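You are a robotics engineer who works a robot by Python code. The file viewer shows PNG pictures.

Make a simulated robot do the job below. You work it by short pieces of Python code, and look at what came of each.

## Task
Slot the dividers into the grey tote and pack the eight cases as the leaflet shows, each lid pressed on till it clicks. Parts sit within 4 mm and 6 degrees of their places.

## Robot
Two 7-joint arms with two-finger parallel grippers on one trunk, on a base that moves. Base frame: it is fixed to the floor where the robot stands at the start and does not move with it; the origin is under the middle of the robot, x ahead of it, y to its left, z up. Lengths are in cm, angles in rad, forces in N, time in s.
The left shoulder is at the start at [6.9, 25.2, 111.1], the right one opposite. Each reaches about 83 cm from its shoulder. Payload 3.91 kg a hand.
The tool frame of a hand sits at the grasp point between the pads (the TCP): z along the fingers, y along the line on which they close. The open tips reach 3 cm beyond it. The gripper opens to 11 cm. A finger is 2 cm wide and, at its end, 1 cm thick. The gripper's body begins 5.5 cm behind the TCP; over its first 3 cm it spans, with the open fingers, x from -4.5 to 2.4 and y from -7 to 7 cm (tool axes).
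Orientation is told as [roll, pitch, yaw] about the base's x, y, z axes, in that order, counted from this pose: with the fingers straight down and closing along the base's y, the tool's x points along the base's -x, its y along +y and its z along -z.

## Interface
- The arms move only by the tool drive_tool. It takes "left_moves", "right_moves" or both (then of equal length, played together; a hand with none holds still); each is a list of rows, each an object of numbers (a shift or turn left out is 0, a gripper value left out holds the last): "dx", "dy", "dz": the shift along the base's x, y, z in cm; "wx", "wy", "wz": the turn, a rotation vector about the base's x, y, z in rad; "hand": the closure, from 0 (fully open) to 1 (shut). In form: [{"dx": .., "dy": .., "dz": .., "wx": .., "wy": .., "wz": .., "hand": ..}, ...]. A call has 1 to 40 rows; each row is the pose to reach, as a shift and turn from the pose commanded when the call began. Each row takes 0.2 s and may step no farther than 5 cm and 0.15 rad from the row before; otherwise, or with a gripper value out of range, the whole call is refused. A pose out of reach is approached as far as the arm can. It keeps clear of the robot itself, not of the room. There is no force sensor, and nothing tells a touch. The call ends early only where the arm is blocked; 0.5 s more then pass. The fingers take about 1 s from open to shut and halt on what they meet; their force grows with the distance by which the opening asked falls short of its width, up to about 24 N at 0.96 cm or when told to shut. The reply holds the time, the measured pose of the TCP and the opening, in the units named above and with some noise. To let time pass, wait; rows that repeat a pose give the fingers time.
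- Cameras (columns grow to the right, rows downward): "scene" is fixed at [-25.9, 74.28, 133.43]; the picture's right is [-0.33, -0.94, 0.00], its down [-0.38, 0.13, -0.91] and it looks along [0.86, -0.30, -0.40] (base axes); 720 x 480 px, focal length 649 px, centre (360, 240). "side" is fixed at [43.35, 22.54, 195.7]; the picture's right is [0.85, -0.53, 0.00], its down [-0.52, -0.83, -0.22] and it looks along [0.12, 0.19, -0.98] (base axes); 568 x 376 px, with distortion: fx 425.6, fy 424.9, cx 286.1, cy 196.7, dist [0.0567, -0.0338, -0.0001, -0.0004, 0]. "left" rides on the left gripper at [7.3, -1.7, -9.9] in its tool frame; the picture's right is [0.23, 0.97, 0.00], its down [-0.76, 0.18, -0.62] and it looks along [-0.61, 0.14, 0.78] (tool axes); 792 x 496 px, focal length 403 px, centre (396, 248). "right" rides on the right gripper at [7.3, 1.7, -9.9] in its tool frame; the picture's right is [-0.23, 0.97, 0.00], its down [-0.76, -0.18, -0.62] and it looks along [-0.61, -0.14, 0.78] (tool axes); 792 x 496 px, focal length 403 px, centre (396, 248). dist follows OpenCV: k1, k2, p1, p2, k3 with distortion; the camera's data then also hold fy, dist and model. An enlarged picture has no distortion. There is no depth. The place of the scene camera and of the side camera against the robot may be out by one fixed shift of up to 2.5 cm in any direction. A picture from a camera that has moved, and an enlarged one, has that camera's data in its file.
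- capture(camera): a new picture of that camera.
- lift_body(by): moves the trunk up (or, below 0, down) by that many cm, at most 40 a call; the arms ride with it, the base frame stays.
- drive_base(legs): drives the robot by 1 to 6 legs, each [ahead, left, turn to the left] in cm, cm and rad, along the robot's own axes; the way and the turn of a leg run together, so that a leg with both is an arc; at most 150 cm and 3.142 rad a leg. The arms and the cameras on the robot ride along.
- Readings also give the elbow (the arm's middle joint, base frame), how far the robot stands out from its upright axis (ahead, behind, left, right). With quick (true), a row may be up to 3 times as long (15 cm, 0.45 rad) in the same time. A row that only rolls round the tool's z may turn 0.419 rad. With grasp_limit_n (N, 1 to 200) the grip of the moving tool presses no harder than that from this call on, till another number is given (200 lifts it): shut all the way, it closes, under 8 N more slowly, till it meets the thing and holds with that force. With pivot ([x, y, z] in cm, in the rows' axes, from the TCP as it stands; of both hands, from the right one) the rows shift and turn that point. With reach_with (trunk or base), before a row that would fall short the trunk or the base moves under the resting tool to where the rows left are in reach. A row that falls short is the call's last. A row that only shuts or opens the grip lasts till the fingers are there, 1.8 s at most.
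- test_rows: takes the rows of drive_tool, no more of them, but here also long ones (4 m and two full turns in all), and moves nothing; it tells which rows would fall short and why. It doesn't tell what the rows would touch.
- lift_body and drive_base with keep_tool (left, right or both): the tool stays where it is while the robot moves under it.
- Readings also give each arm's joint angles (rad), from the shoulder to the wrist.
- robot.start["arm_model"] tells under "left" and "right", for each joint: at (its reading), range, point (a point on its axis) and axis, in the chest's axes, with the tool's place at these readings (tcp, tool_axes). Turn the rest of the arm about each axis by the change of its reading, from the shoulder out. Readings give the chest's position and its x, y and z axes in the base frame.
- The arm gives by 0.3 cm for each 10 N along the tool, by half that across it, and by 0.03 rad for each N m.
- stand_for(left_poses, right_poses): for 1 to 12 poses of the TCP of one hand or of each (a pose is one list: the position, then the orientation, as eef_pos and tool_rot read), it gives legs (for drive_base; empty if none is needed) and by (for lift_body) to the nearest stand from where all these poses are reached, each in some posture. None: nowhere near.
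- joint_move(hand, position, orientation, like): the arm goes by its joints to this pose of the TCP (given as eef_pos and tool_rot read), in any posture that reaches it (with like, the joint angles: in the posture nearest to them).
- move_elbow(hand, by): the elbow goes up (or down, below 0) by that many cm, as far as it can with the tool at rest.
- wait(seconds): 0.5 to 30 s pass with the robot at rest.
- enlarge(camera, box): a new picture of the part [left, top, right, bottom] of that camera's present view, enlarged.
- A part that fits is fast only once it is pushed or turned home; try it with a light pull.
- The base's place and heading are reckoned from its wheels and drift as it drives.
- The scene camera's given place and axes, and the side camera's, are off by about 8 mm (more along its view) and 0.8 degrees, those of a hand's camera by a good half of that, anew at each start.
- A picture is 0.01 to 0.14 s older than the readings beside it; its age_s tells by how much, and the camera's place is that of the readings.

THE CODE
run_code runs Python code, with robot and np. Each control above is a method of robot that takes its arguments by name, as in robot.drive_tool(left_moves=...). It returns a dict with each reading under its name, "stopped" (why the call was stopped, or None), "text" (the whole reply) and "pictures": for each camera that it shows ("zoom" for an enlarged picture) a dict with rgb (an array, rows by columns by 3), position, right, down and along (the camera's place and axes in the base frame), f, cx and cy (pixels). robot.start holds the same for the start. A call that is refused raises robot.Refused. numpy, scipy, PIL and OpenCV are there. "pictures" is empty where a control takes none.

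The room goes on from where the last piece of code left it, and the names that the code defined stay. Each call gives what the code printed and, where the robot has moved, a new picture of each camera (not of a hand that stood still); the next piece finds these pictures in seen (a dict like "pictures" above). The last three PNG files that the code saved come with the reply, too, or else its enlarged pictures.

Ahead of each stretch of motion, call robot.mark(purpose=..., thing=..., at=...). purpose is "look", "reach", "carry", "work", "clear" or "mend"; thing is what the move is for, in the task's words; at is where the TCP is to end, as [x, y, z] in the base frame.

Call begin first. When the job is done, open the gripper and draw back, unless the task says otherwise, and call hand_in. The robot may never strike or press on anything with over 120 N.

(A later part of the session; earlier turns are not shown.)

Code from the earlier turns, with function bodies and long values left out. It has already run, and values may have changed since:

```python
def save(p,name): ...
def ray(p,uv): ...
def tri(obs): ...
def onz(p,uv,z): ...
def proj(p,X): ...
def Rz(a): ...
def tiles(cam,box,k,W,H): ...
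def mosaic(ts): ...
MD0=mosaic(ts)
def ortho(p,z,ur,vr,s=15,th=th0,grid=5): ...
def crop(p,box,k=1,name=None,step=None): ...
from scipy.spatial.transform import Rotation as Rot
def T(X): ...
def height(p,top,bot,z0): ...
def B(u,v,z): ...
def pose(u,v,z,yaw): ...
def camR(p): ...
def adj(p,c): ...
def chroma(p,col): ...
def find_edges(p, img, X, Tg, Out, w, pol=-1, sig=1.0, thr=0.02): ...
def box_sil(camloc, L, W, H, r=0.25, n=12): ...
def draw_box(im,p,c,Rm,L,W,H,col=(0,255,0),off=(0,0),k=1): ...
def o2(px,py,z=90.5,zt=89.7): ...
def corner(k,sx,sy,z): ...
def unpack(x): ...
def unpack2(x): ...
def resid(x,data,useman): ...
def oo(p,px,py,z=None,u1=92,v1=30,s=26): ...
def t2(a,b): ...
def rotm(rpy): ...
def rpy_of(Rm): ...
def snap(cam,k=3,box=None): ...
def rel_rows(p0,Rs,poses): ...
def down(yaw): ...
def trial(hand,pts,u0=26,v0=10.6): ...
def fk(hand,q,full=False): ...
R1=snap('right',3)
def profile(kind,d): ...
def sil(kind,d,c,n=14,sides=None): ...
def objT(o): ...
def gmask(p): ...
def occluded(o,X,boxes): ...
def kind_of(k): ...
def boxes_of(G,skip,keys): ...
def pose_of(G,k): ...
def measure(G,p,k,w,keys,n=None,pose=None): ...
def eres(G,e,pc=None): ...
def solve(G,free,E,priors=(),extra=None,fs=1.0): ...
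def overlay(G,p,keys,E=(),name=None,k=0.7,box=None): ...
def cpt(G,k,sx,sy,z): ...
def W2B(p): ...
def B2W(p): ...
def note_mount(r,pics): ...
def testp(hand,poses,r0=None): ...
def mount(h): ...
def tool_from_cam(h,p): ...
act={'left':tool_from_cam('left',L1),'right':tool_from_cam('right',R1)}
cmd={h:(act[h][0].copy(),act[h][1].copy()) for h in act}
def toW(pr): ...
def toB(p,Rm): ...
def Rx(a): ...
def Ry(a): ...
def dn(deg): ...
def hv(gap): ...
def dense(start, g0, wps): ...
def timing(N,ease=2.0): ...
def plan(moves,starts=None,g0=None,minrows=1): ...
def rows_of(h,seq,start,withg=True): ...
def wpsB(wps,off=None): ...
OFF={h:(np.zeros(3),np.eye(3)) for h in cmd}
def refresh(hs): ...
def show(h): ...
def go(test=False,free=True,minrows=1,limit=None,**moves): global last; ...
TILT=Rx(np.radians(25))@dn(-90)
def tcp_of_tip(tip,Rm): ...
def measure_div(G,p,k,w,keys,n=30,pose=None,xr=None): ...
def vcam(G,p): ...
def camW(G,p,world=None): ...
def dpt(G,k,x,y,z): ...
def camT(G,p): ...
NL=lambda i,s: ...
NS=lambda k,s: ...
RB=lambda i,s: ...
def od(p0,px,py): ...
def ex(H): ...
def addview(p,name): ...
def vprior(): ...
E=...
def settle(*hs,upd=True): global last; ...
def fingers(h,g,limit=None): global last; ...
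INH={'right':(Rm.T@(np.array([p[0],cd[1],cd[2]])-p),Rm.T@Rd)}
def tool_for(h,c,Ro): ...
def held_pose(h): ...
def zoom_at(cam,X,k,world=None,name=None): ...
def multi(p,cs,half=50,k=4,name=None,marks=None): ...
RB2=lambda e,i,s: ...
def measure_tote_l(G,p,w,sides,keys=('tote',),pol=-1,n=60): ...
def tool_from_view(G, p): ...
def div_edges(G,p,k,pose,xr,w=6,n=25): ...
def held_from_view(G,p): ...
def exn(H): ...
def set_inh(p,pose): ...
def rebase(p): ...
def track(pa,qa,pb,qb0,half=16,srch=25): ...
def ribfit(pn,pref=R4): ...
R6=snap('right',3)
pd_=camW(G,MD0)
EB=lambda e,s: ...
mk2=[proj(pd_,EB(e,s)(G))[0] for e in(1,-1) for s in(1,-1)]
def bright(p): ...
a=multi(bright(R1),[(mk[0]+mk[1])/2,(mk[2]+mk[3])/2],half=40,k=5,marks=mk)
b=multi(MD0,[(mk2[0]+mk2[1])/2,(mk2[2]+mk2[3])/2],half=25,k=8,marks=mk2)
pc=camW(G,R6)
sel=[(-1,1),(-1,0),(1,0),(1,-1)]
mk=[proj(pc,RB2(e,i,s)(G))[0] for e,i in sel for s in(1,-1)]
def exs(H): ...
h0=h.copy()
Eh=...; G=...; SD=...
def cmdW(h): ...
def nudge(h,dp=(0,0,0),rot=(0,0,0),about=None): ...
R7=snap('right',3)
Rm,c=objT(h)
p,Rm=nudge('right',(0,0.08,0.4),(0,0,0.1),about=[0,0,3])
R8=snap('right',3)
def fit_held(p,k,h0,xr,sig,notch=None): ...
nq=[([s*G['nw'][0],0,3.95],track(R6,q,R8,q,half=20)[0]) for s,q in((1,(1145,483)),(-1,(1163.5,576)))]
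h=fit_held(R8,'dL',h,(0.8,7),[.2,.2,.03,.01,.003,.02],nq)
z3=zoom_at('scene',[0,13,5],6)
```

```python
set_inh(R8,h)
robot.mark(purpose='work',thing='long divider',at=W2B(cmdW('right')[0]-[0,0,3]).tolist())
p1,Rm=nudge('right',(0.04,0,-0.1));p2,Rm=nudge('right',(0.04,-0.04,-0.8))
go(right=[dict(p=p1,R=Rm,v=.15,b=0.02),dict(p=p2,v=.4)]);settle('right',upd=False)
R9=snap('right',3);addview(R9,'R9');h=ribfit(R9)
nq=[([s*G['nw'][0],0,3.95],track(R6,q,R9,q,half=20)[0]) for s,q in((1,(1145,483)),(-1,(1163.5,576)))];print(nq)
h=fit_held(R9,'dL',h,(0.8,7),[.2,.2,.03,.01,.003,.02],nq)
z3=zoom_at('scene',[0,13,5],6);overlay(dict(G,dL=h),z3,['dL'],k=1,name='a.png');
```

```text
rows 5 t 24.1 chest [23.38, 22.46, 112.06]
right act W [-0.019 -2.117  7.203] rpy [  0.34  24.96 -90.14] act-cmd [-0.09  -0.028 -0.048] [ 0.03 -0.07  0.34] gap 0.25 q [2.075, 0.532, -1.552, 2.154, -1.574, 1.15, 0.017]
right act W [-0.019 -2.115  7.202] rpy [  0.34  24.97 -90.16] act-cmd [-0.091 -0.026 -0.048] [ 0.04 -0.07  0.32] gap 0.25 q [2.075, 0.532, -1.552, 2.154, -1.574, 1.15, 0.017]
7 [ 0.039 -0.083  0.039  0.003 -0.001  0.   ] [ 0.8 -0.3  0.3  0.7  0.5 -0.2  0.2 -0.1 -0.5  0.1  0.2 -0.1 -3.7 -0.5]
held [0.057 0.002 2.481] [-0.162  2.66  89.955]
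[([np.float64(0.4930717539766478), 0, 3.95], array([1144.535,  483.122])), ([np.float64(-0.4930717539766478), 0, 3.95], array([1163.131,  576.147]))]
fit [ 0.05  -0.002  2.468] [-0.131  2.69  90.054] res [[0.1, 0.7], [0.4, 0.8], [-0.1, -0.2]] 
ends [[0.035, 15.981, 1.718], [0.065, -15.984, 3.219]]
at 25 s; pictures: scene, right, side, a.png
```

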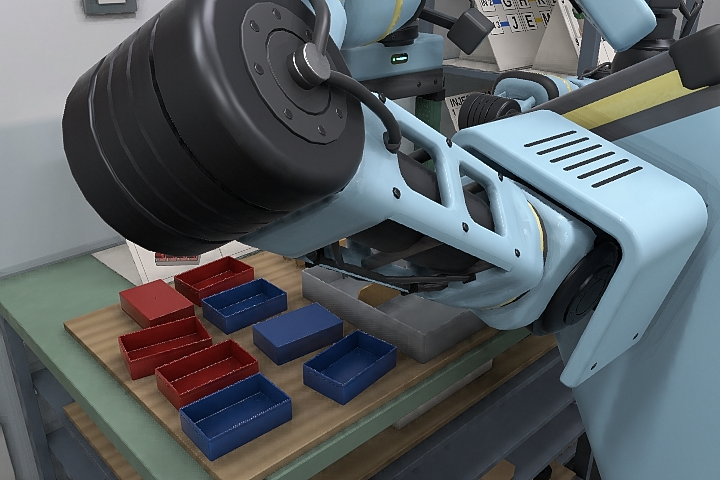

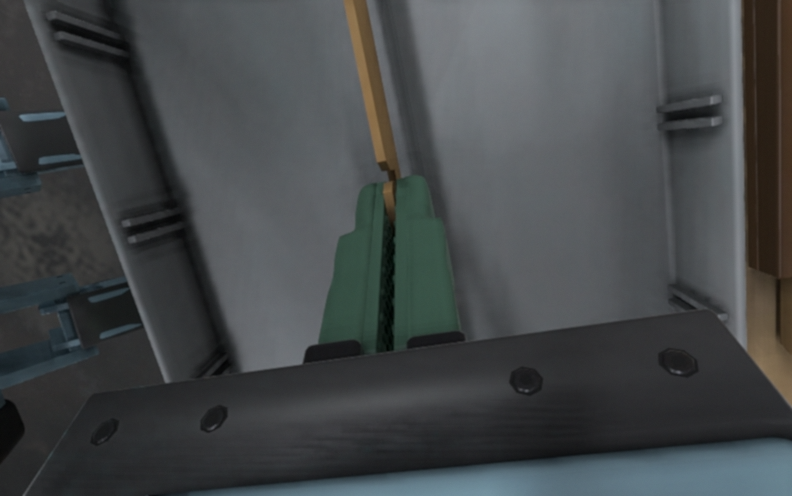

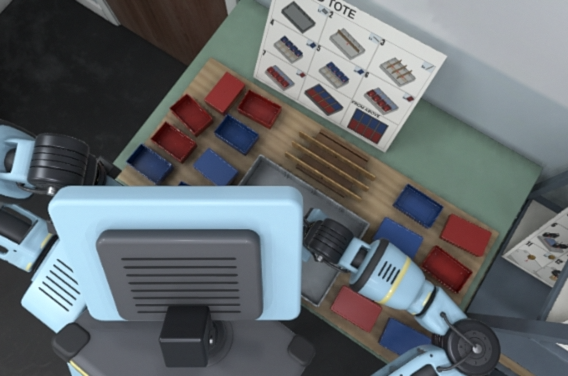

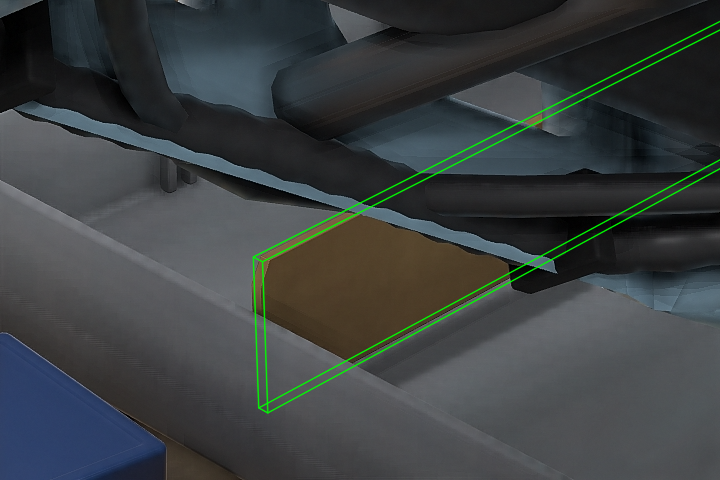

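```python
set_inh(R9,h);rebase(R9)
p1,Rt=tool_for('right',[0.02,0,1.2],Rz(np.pi/2));p2,_=tool_for('right',[0.02,0,-0.2],Rz(np.pi/2))
go(right=[dict(p=p1,R=Rt,v=.6,b=.2),dict(p=p2,v=.45)]);settle('right',upd=False)
R10=snap('right',3);addview(R10,'R10');h=ribfit(R10)
nq=[([s*G['nw'][0],0,3.95],track(R6,q,R10,q,half=20)[0]) for s,q in((1,(1145,483)),(-1,(1163.5,576)))];print(nq)
h=fit_held(R10,'dL',h,(0.8,7),[.2,.2,.1,.01,.003,.02],nq)
z3=zoom_at('scene',[0,13,4],6);overlay(dict(G,dL=h),z3,['dL'],k=1,name='a.png');
```

```text
rows 8 t 26.3 chest [23.34, 22.44, 112.05]
right act W [-0.093 -2.367  4.909] rpy [  0.29  27.74 -90.37] act-cmd [-0.144 -0.058  0.434] [ 0.12 -0.17  0.19] gap 0.25 q [2.025, 0.569, -1.59, 2.168, -1.635, 1.072, 0.0]
right act W [-0.099 -2.364  4.909] rpy [  0.31  27.74 -90.36] act-cmd [-0.149 -0.055  0.434] [ 0.12 -0.19  0.19] gap 0.25 q [2.025, 0.569, -1.59, 2.168, -1.635, 1.072, 0.0]
2 [ 0.033 -0.076 -0.031 -0.001 -0.     0.   ] [ 1.8 -0.6 -1.7  0.7]
held [-0.037 -0.072  0.217] [-0.09   0.116 89.846]
[([np.float64(0.4930717539766478), 0, 3.95], array([1144.694,  483.414])), ([np.float64(-0.4930717539766478), 0, 3.95], array([1163.127,  576.299]))]
fit [-0.021 -0.076  0.172] [-0.372  0.134 89.832] res [[-0.0, 0.5], [0.0, 0.3], [0.0, 0.1]] 
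ends [[0.025, 15.924, 0.135], [-0.068, -16.076, 0.209]]
at 27 s; pictures: scene, right, side, a.png
```

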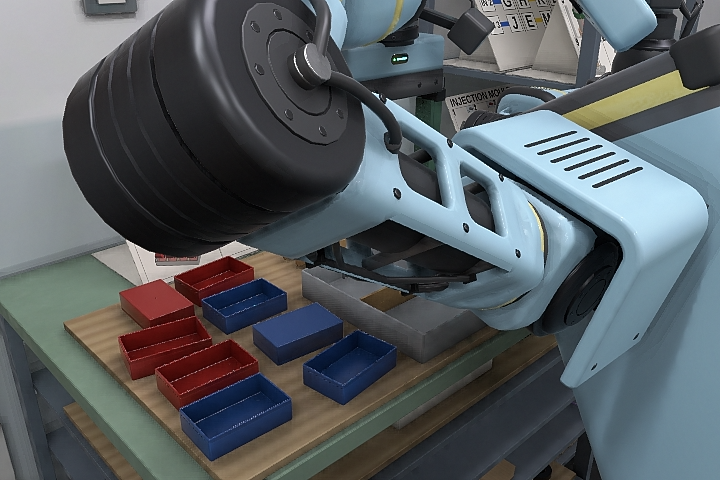

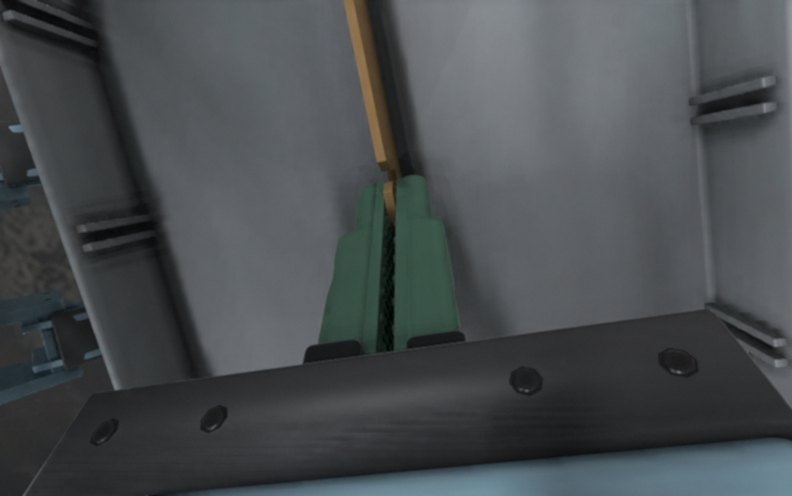

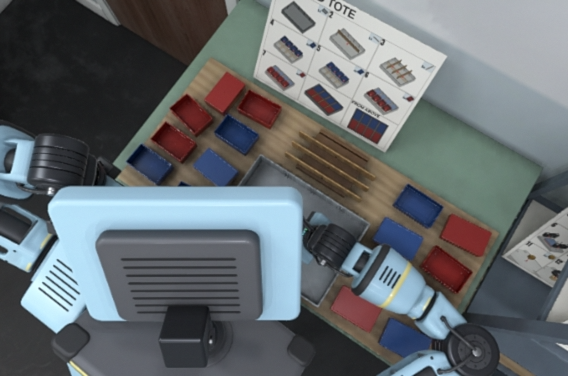

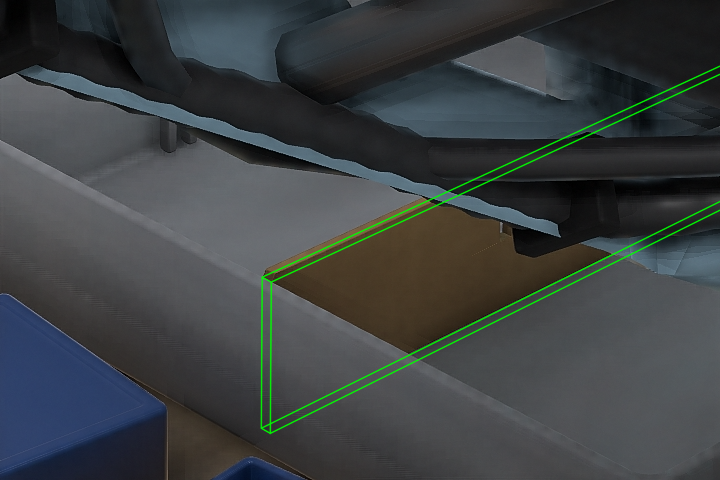

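```python
zA=z3
p,Rm=nudge('right',(0,0,0.85));go(right=[dict(p=p,R=Rm,v=.45)]);settle('right',upd=False)
zB=zoom_at('scene',[0,13,4],6)
print('divider',track(zA,(330,243),zB,(330,243),half=25,srch=20),'notch',track(zA,(500,232),zB,(500,232),half=8,srch=20),'rib',track(zA,(170,140),zB,(170,140),half=14,srch=15))
save(np.hstack([zA['rgb'],zB['rgb']]),'a.png')
```

```text
rows 4 t 27.8 chest [23.39, 22.47, 112.04]
right act W [ 0.007 -2.503  5.308] rpy [ -0.12  27.49 -90.64] act-cmd [-0.043 -0.194 -0.017] [-0.13  0.2   0.11] gap 0.25 q [2.03, 0.567, -1.583, 2.169, -1.625, 1.082, 0.003]
right act W [ 0.008 -2.506  5.319] rpy [ -0.12  27.47 -90.62] act-cmd [-0.042 -0.197 -0.006] [-0.14  0.2   0.13] gap 0.25 q [2.03, 0.567, -1.583, 2.168, -1.625, 1.082, 0.003]
divider (array([325.991, 234.014]), np.float32(0.9955432)) notch (array([507.856, 249.883]), np.float32(0.69255775)) rib (array([171.02 , 140.025]), np.float32(0.93421644))
at 28 s; pictures: scene, right, side, a.png
```

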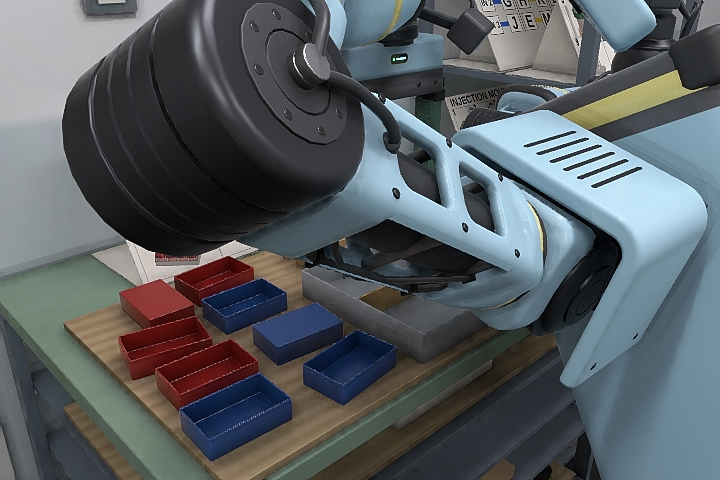

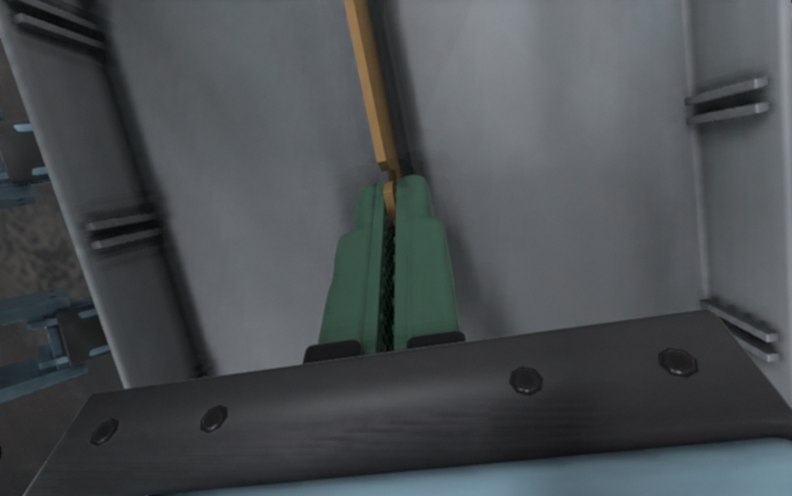

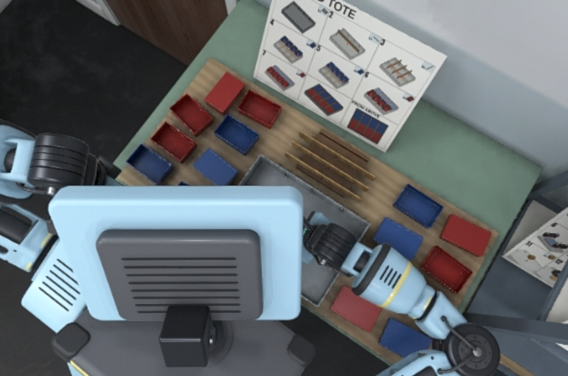

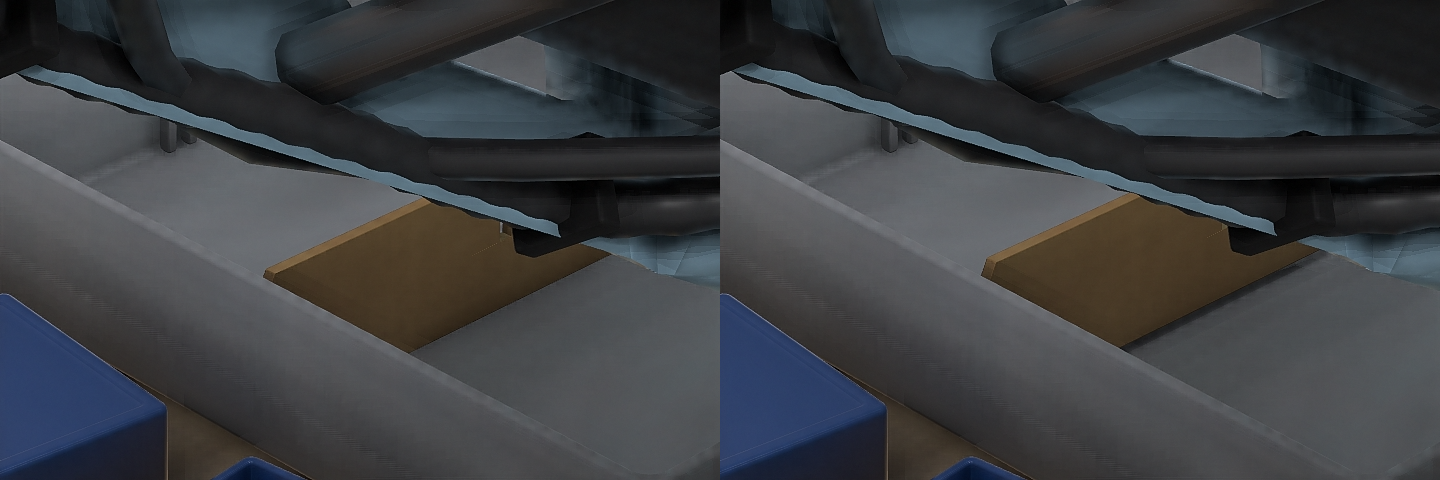

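```python
p,Rm=nudge('right',(0.0,0.12,-1.0));go(right=[dict(p=p,R=Rm,v=.45)])
robot.mark(purpose='clear',thing='long divider',at=W2B(p+[0,0,5]).tolist())
p,Rm=nudge('right',(0,0,0.4))
go(right=[dict(p=p,R=Rm,g=hv(1.5))],minrows=2)
G['dL_rack']=G['dL'].copy()
OFF['right']=(cmd['right'][0]-act['right'][0],cmd['right'][1]@act['right'][1].T)
OFF['right']=(Rz(G['w1'][2])@np.array([.05,.1,0.03]),np.eye(3))
gp=tcp_of_tip([G['dS1'][0],G['dS1'][1]-2.0,2.75],TILT)
robot.mark(purpose='reach',thing='short divider',at=W2B(gp).tolist())
p=cmdW('right')[0]
go(right=[dict(p=p+[0,0,4.8],g=hv(2.0),v=2.5,b=1.5),dict(p=gp+[0,0,4.6],R=TILT,g=hv(2.0),b=1.8),dict(p=gp+[0,0,1.0],v=1.8)])
settle('right',upd=False)
Ra=snap('right',3);addview(Ra,'Ra');overlay(G,Ra,['dS1','dS2','dS3','tote'],name='a.png');
```

```text
rows 4 t 29.4 chest [23.35, 22.32, 111.87]
right act W [-0.009 -2.42   4.905] rpy [  0.25  27.91 -90.36] act-cmd [-0.059 -0.231  0.58 ] [ 0.29 -0.13  0.22] gap 0.25 q [2.021, 0.567, -1.587, 2.166, -1.637, 1.075, 0.0]
rows 2 t 30.4 chest [23.39, 22.4, 112.1]
right act W [-0.006 -2.316  4.649] rpy [  0.24  27.78 -90.42] act-cmd [-0.057 -0.127 -0.076] [ 0.16 -0.13  0.17] gap 1.53 q [2.016, 0.565, -1.588, 2.168, -1.644, 1.073, 0.003]
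rows 9 t 32.5 chest [23.49, 22.35, 111.97]
right act W [15.963 -3.013  6.389] rpy [ -0.39  25.28 -89.92] act-cmd [-0.172  0.113 -0.11 ] [0.28 0.35 0.25] gap 2.01 q [2.037, 0.4, -1.511, 1.52, -1.391, 1.229, -0.527]
right act W [15.957 -3.027  6.437] rpy [ -0.32  25.28 -89.92] act-cmd [-0.178  0.099 -0.062] [0.28 0.29 0.22] gap 2.01 q [2.037, 0.4, -1.511, 1.52, -1.391, 1.229, -0.527]
at 33 s; pictures: scene, right, side, a.png
```

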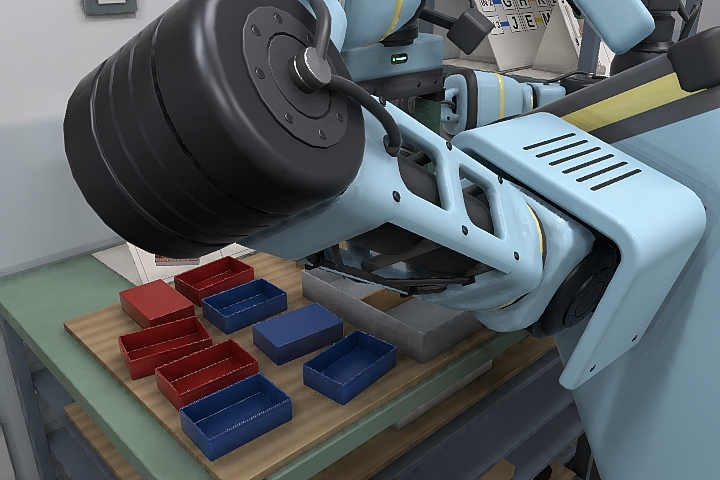

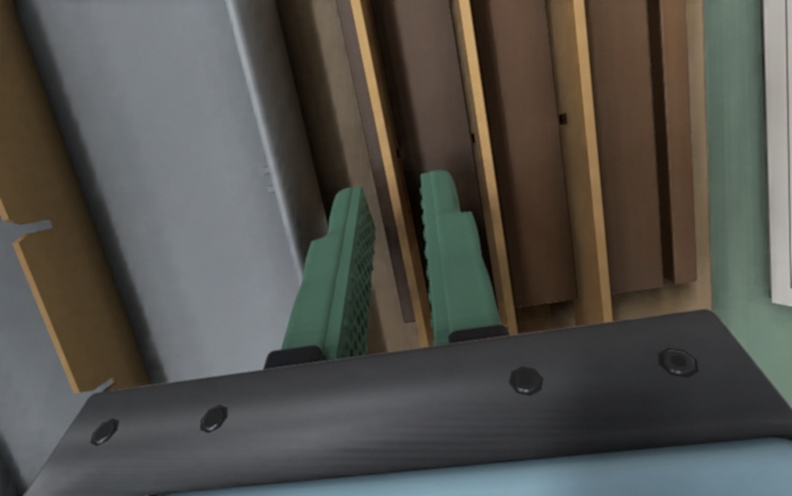

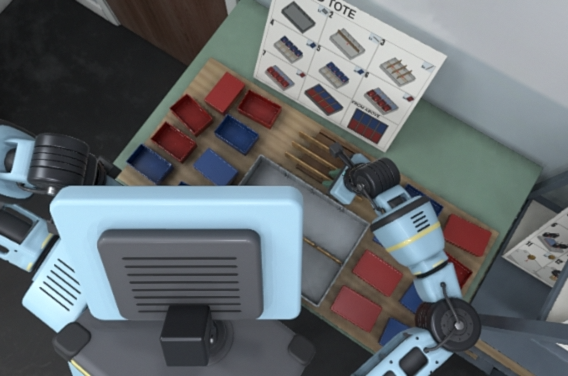

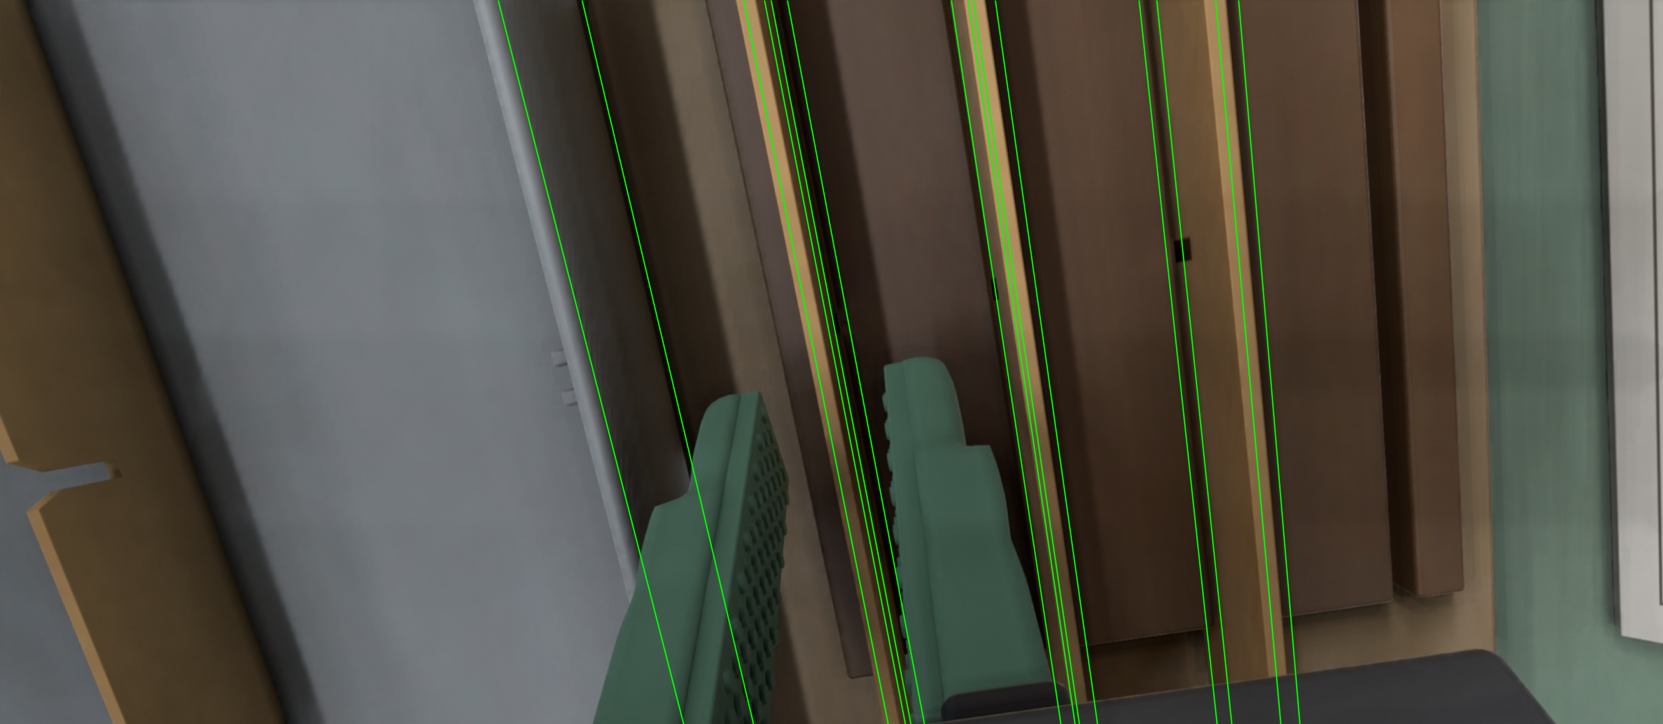

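```python
def vp(p,s=1): return [(p['vk'],np.zeros(6),np.array([.08]*3+[.0018]*3)*s)]
def fit_view(p,divs=(),objs=(),pts=(),keys=None,ws=(14,5,3),tote_l=None,wt=.5):
    ex_=(lambda H:np.concatenate([proj(camW(H,p),f(H) if callable(f) else f)[0]-q for f,q in pts])) if pts else None
    keys=keys if keys is not None else list(divs)+list(objs)
    for w in ws:
        Ev=[measure_div(G,p,k,w,keys,n=50) for k in divs]+[measure(G,p,k,w,keys) for k in objs]
        if tote_l: Ev.append(measure_tote_l(G,p,w,tote_l))
        Ev=[dict(e,wt=wt) for e in Ev if e]
        H,SD=solve(G,[p['vk']],Ev,vp(p),ex_);G[p['vk']]=H[p['vk']]
    pt,Rt=tool_from_view(G,p)
    print('view',G[p['vk']],'sd',SD[p['vk']],[(e['k'],len(e['q']),round(float(np.median(abs(eres(G,e)))),2)) for e in Ev],ex_(G).round(1) if ex_ else '','\ntool',pt,np.degrees(rpy_of(Rt)).round(2))
    return Ev
Ev=fit_view(Ra,divs=['dS1','dS2','dS3'],pts=[(NS('dS3',1),(1190.5/.7,249/.7))]);E+=Ev
rebase(Ra)
go(right=[dict(p=gp,R=TILT,g=hv(1.4),v=.7)])
fingers('right',1.0)
p,Rm=toW(act['right']);Rd,cd=objT(pose_of(G,'dS1'));print(p-gp)
Rb=snap('right',3);addview(Rb,'Rb')
Ev=fit_view(Rb,divs=['dS2','dS3'],pts=[(NS('dS3',1),track(Ra,(1190.5/.7,249/.7),Rb,proj(camW(G,Rb),NS('dS3',1)(G))[0])[0])])
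set_inh(Rb,pose_of(G,'dS1'));print(INH['right'])
overlay(G,Rb,['dS1','dS2','dS3','tote'],Ev,name='a.png');
```

```text
view [ 0.105  0.036  0.085  0.001 -0.001 -0.002] sd [0.023 0.027 0.011 0.001 0.002 0.001] [('dS1', 54, 0.51), ('dS2', 50, 0.12), ('dS3', 47, 0.25)] [-0.3 -0. ] 
tool [16.07  -2.98   6.519] [ -0.24  25.31 -90.02]
rows 4 t 34.1 chest [23.49, 22.33, 111.97]
right act W [16.147 -3.426  5.322] rpy [ -0.01  24.98 -89.78] act-cmd [-0.004 -0.054 -0.128] [0.29 0.23 0.31] gap 1.43 q [2.021, 0.408, -1.52, 1.524, -1.408, 1.215, -0.536]
right act W [16.188 -3.561  5.427] rpy [  0.3   24.65 -89.82] act-cmd [ 0.037 -0.189 -0.022] [-0.04 -0.05  0.14] gap 0.22 q [2.023, 0.408, -1.524, 1.527, -1.414, 1.215, -0.532]
[ 0.102 -0.335 -0.042]
view [-0.073  0.145 -0.039  0.002  0.001 -0.002] sd [0.021 0.028 0.02  0.002 0.002 0.001] [('dS2', 47, 0.14), ('dS3', 44, 0.38)] [-0.5 -0.2] 
tool [16.097 -3.389  5.384] [  0.25  24.76 -89.99]
(array([ 1.037, -0.037,  5.944]), array([[ 0.908, -0.   ,  0.419],
       [-0.002, -1.   ,  0.004],
       [ 0.419, -0.004, -0.908]]))
at 35 s; pictures: scene, right, side, a.png
```

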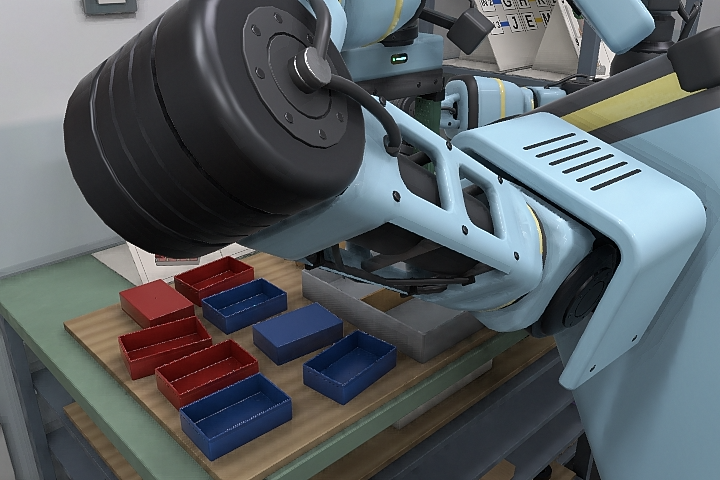

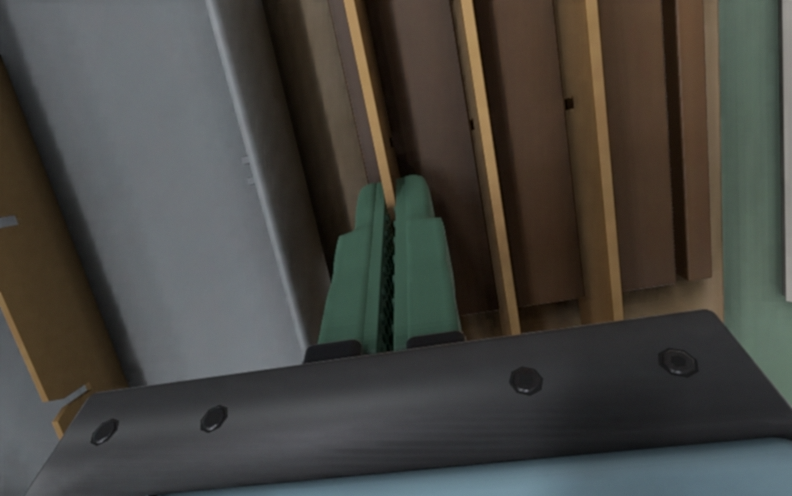

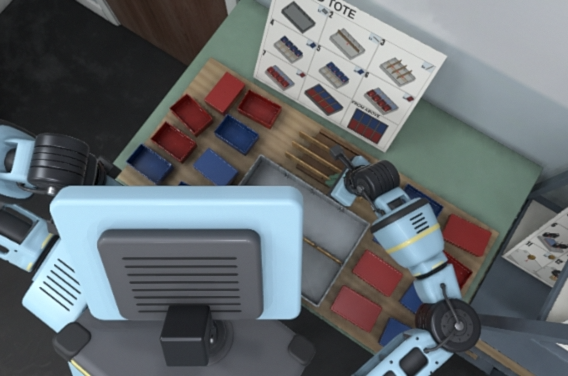

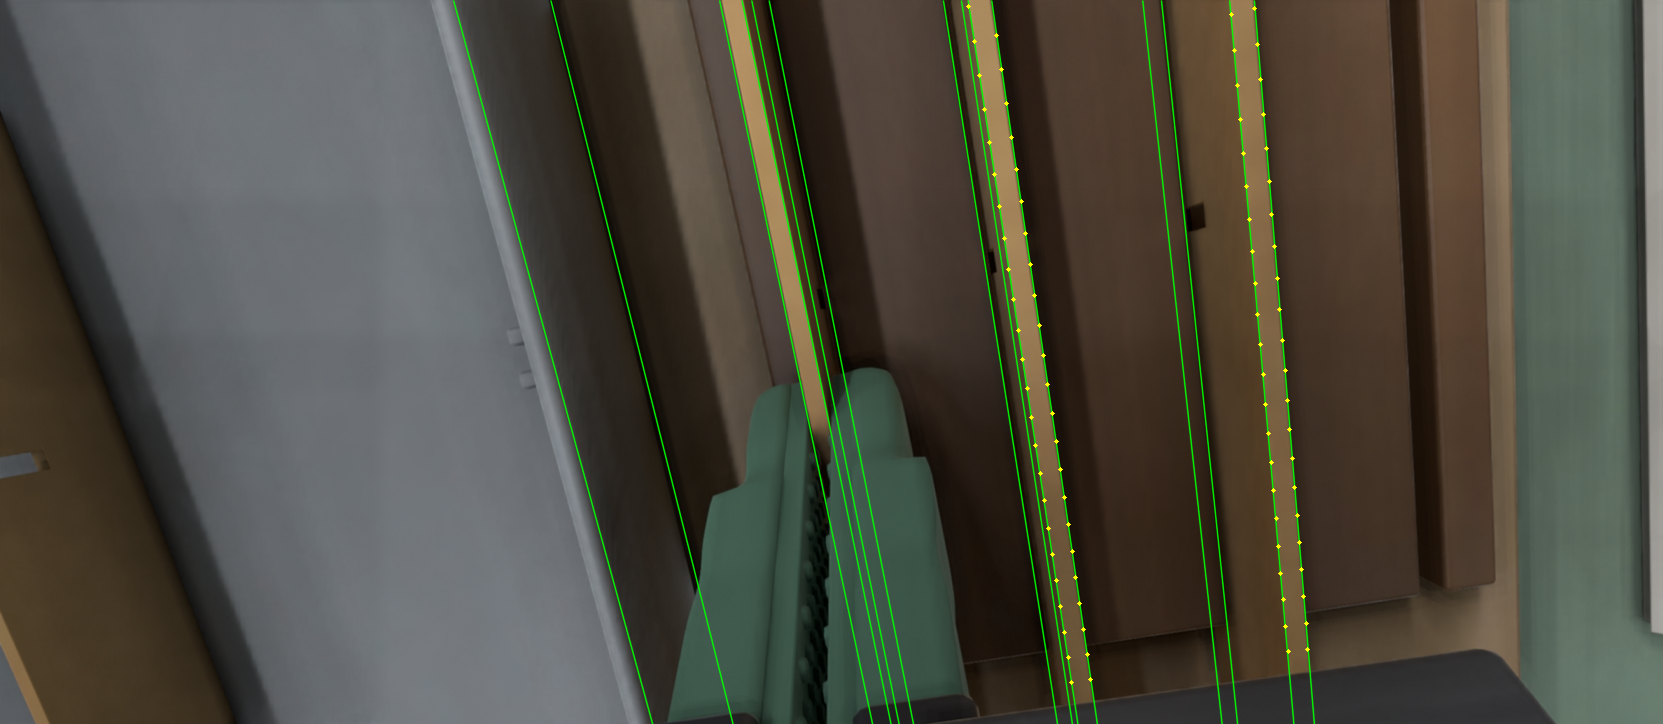

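```python
rebase(Rb)
PIT=G['pitch'][0]
def carry_short(v,test=False):
    p,Rm=cmdW('right');pt,Rt=tool_for('right',[0,v,4.75],np.eye(3))
    w=[dict(p=p+[0,0,2.0],v=1.2,b=0.5),dict(p=p+[0,0,6.3],v=2.5,b=1.2),dict(p=pt+[0.5,0,1.6],R=Rt,b=1.3),dict(p=pt,R=Rt,v=1.0)]
    if test: return go(test=True,right=w+[dict(p=pt-[0,0,5])])
    robot.mark(purpose='carry',thing='short divider',at=W2B(pt-[0,0,4.5]).tolist());return go(right=w)
ok=[carry_short(v,True) for v in(PIT,0,-PIT)]
if ok[0]:
    carry_short(PIT);settle('right',upd=False)
    G['dL']=np.array([0,0,0.3,0,0,np.pi/2]);Rc=snap('right',3);addview(Rc,'Rc')
    overlay(dict(G,dS1=held_from_view(G,Rc)),Rc,['dS1','dL','tote'],name='a.png')
```

```text
19 rows: every row is in reach
19 rows: every row is in reach
19 rows: every row is in reach
rows 18 t 38.9 chest [23.4, 22.35, 112.15]
right act W [-3.488  7.925  9.872] rpy [   0.18   25.08 -179.58] act-cmd [-0.111 -0.194  0.093] [ 0.13 -0.32  0.45] gap 0.21 q [2.34, -0.099, -1.637, 2.007, -1.754, 1.585, 2.07]
right act W [-3.495  7.926  9.874] rpy [   0.16   25.03 -179.97] act-cmd [-0.117 -0.193  0.095] [ 0.15 -0.28  0.07] gap 0.21 q [2.34, -0.101, -1.637, 2.005, -1.752, 1.587, 2.075]
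at 39 s; pictures: scene, right, side, a.png
```

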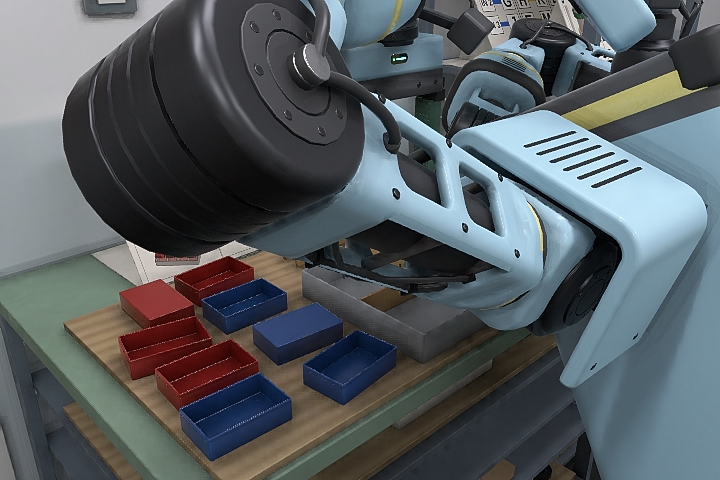

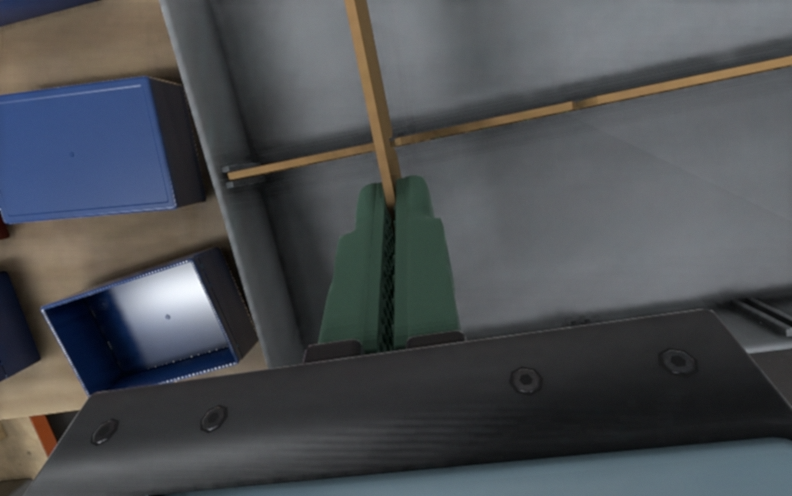

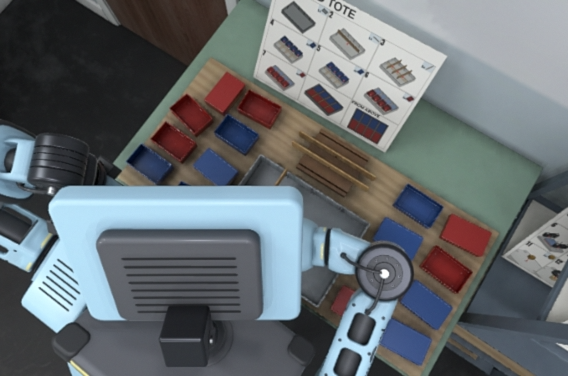

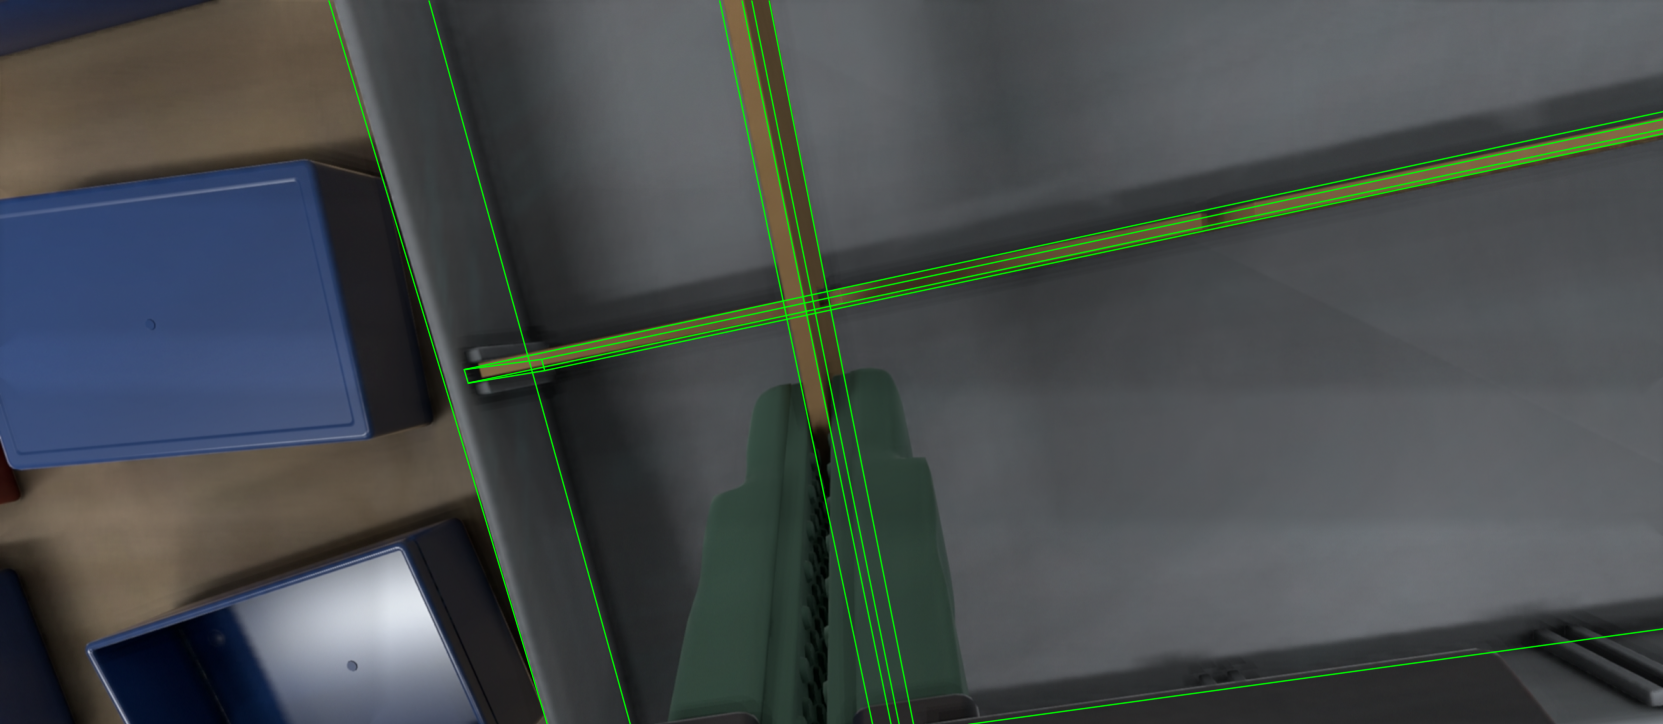

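```python
def snapD(box=[235,145,385,245]):
    m=snap('side',6,box);m['world']='wf';return m
def tote_shift(Dn):
    pa=camW(G,MD0);pb=camW(G,Dn);out=[]
    for X in [[11.9,16.3,4.3],[11.46,PIT,3.9],[11.46,0,3.9],[11.46,-PIT,3.9],[11.9,-16.3,4.3],[-11.9,-16.3,4.3]]:
        qa=proj(pa,X)[0];qb=proj(pb,X)[0];H,W=Dn['rgb'].shape[:2]
        if 30<qb[0]<W-30 and 30<qb[1]<H-30:
            q,s=track(MD0,qa,Dn,qb,half=18,srch=10);out.append((X,(onz(pb,q,X[2])-X)[:2].round(3),round(float(s),2)))
    return out
Dc=snapD()
for o in tote_shift(Dc): print(o)
h0=held_from_view(G,Rc);pb=camW(G,Dc);q=proj(pb,[10,PIT,6])[0]
a=overlay(dict(G,dS1=h0),Dc,['dS1'],k=4,box=[q[0]-90,q[1]-70,q[0]+70,q[1]+70]);b=crop(Dc,[q[0]-90,q[1]-70,q[0]+70,q[1]+70],4,None,20)
save(np.hstack([a,b]),'a.png')
pc=camW(G,Rc);mk=[proj(pc,EB(1,s)(G))[0] for s in(1,-1)]+[proj(pc,RB2(-1,-1,s)(G))[0] for s in(1,-1)]+[proj(pc,NL(i,s)(G))[0] for i in(1,0) for s in(1,-1)]
multi(bright(Rc),[(mk[0]+mk[1])/2,mk[2],(mk[4]+mk[5])/2,(mk[6]+mk[7])/2],half=50,k=4,marks=mk,name='b.png');print(np.array(mk))
```

```text
([11.9, 16.3, 4.3], array([ 0.117, -0.017]), 0.98)
([11.46, np.float64(8.11389199809513), 3.9], array([ 0.076, -0.095]), 0.68)
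([11.46, 0, 3.9], array([ 0.049, -0.015]), 0.98)
([11.46, np.float64(-8.11389199809513), 3.9], array([ 0.036, -0.026]), 0.95)
([11.9, -16.3, 4.3], array([-0.002, -0.04 ]), 0.96)
[[ 677.569  510.975]
 [ 690.93   556.718]
 [2362.374  987.831]
 [2416.319  980.905]
 [1132.802  437.276]
 [1199.39   423.035]
 [1714.456  312.879]
 [1790.761  296.559]]
at 39 s; pictures: a.png, b.png
```

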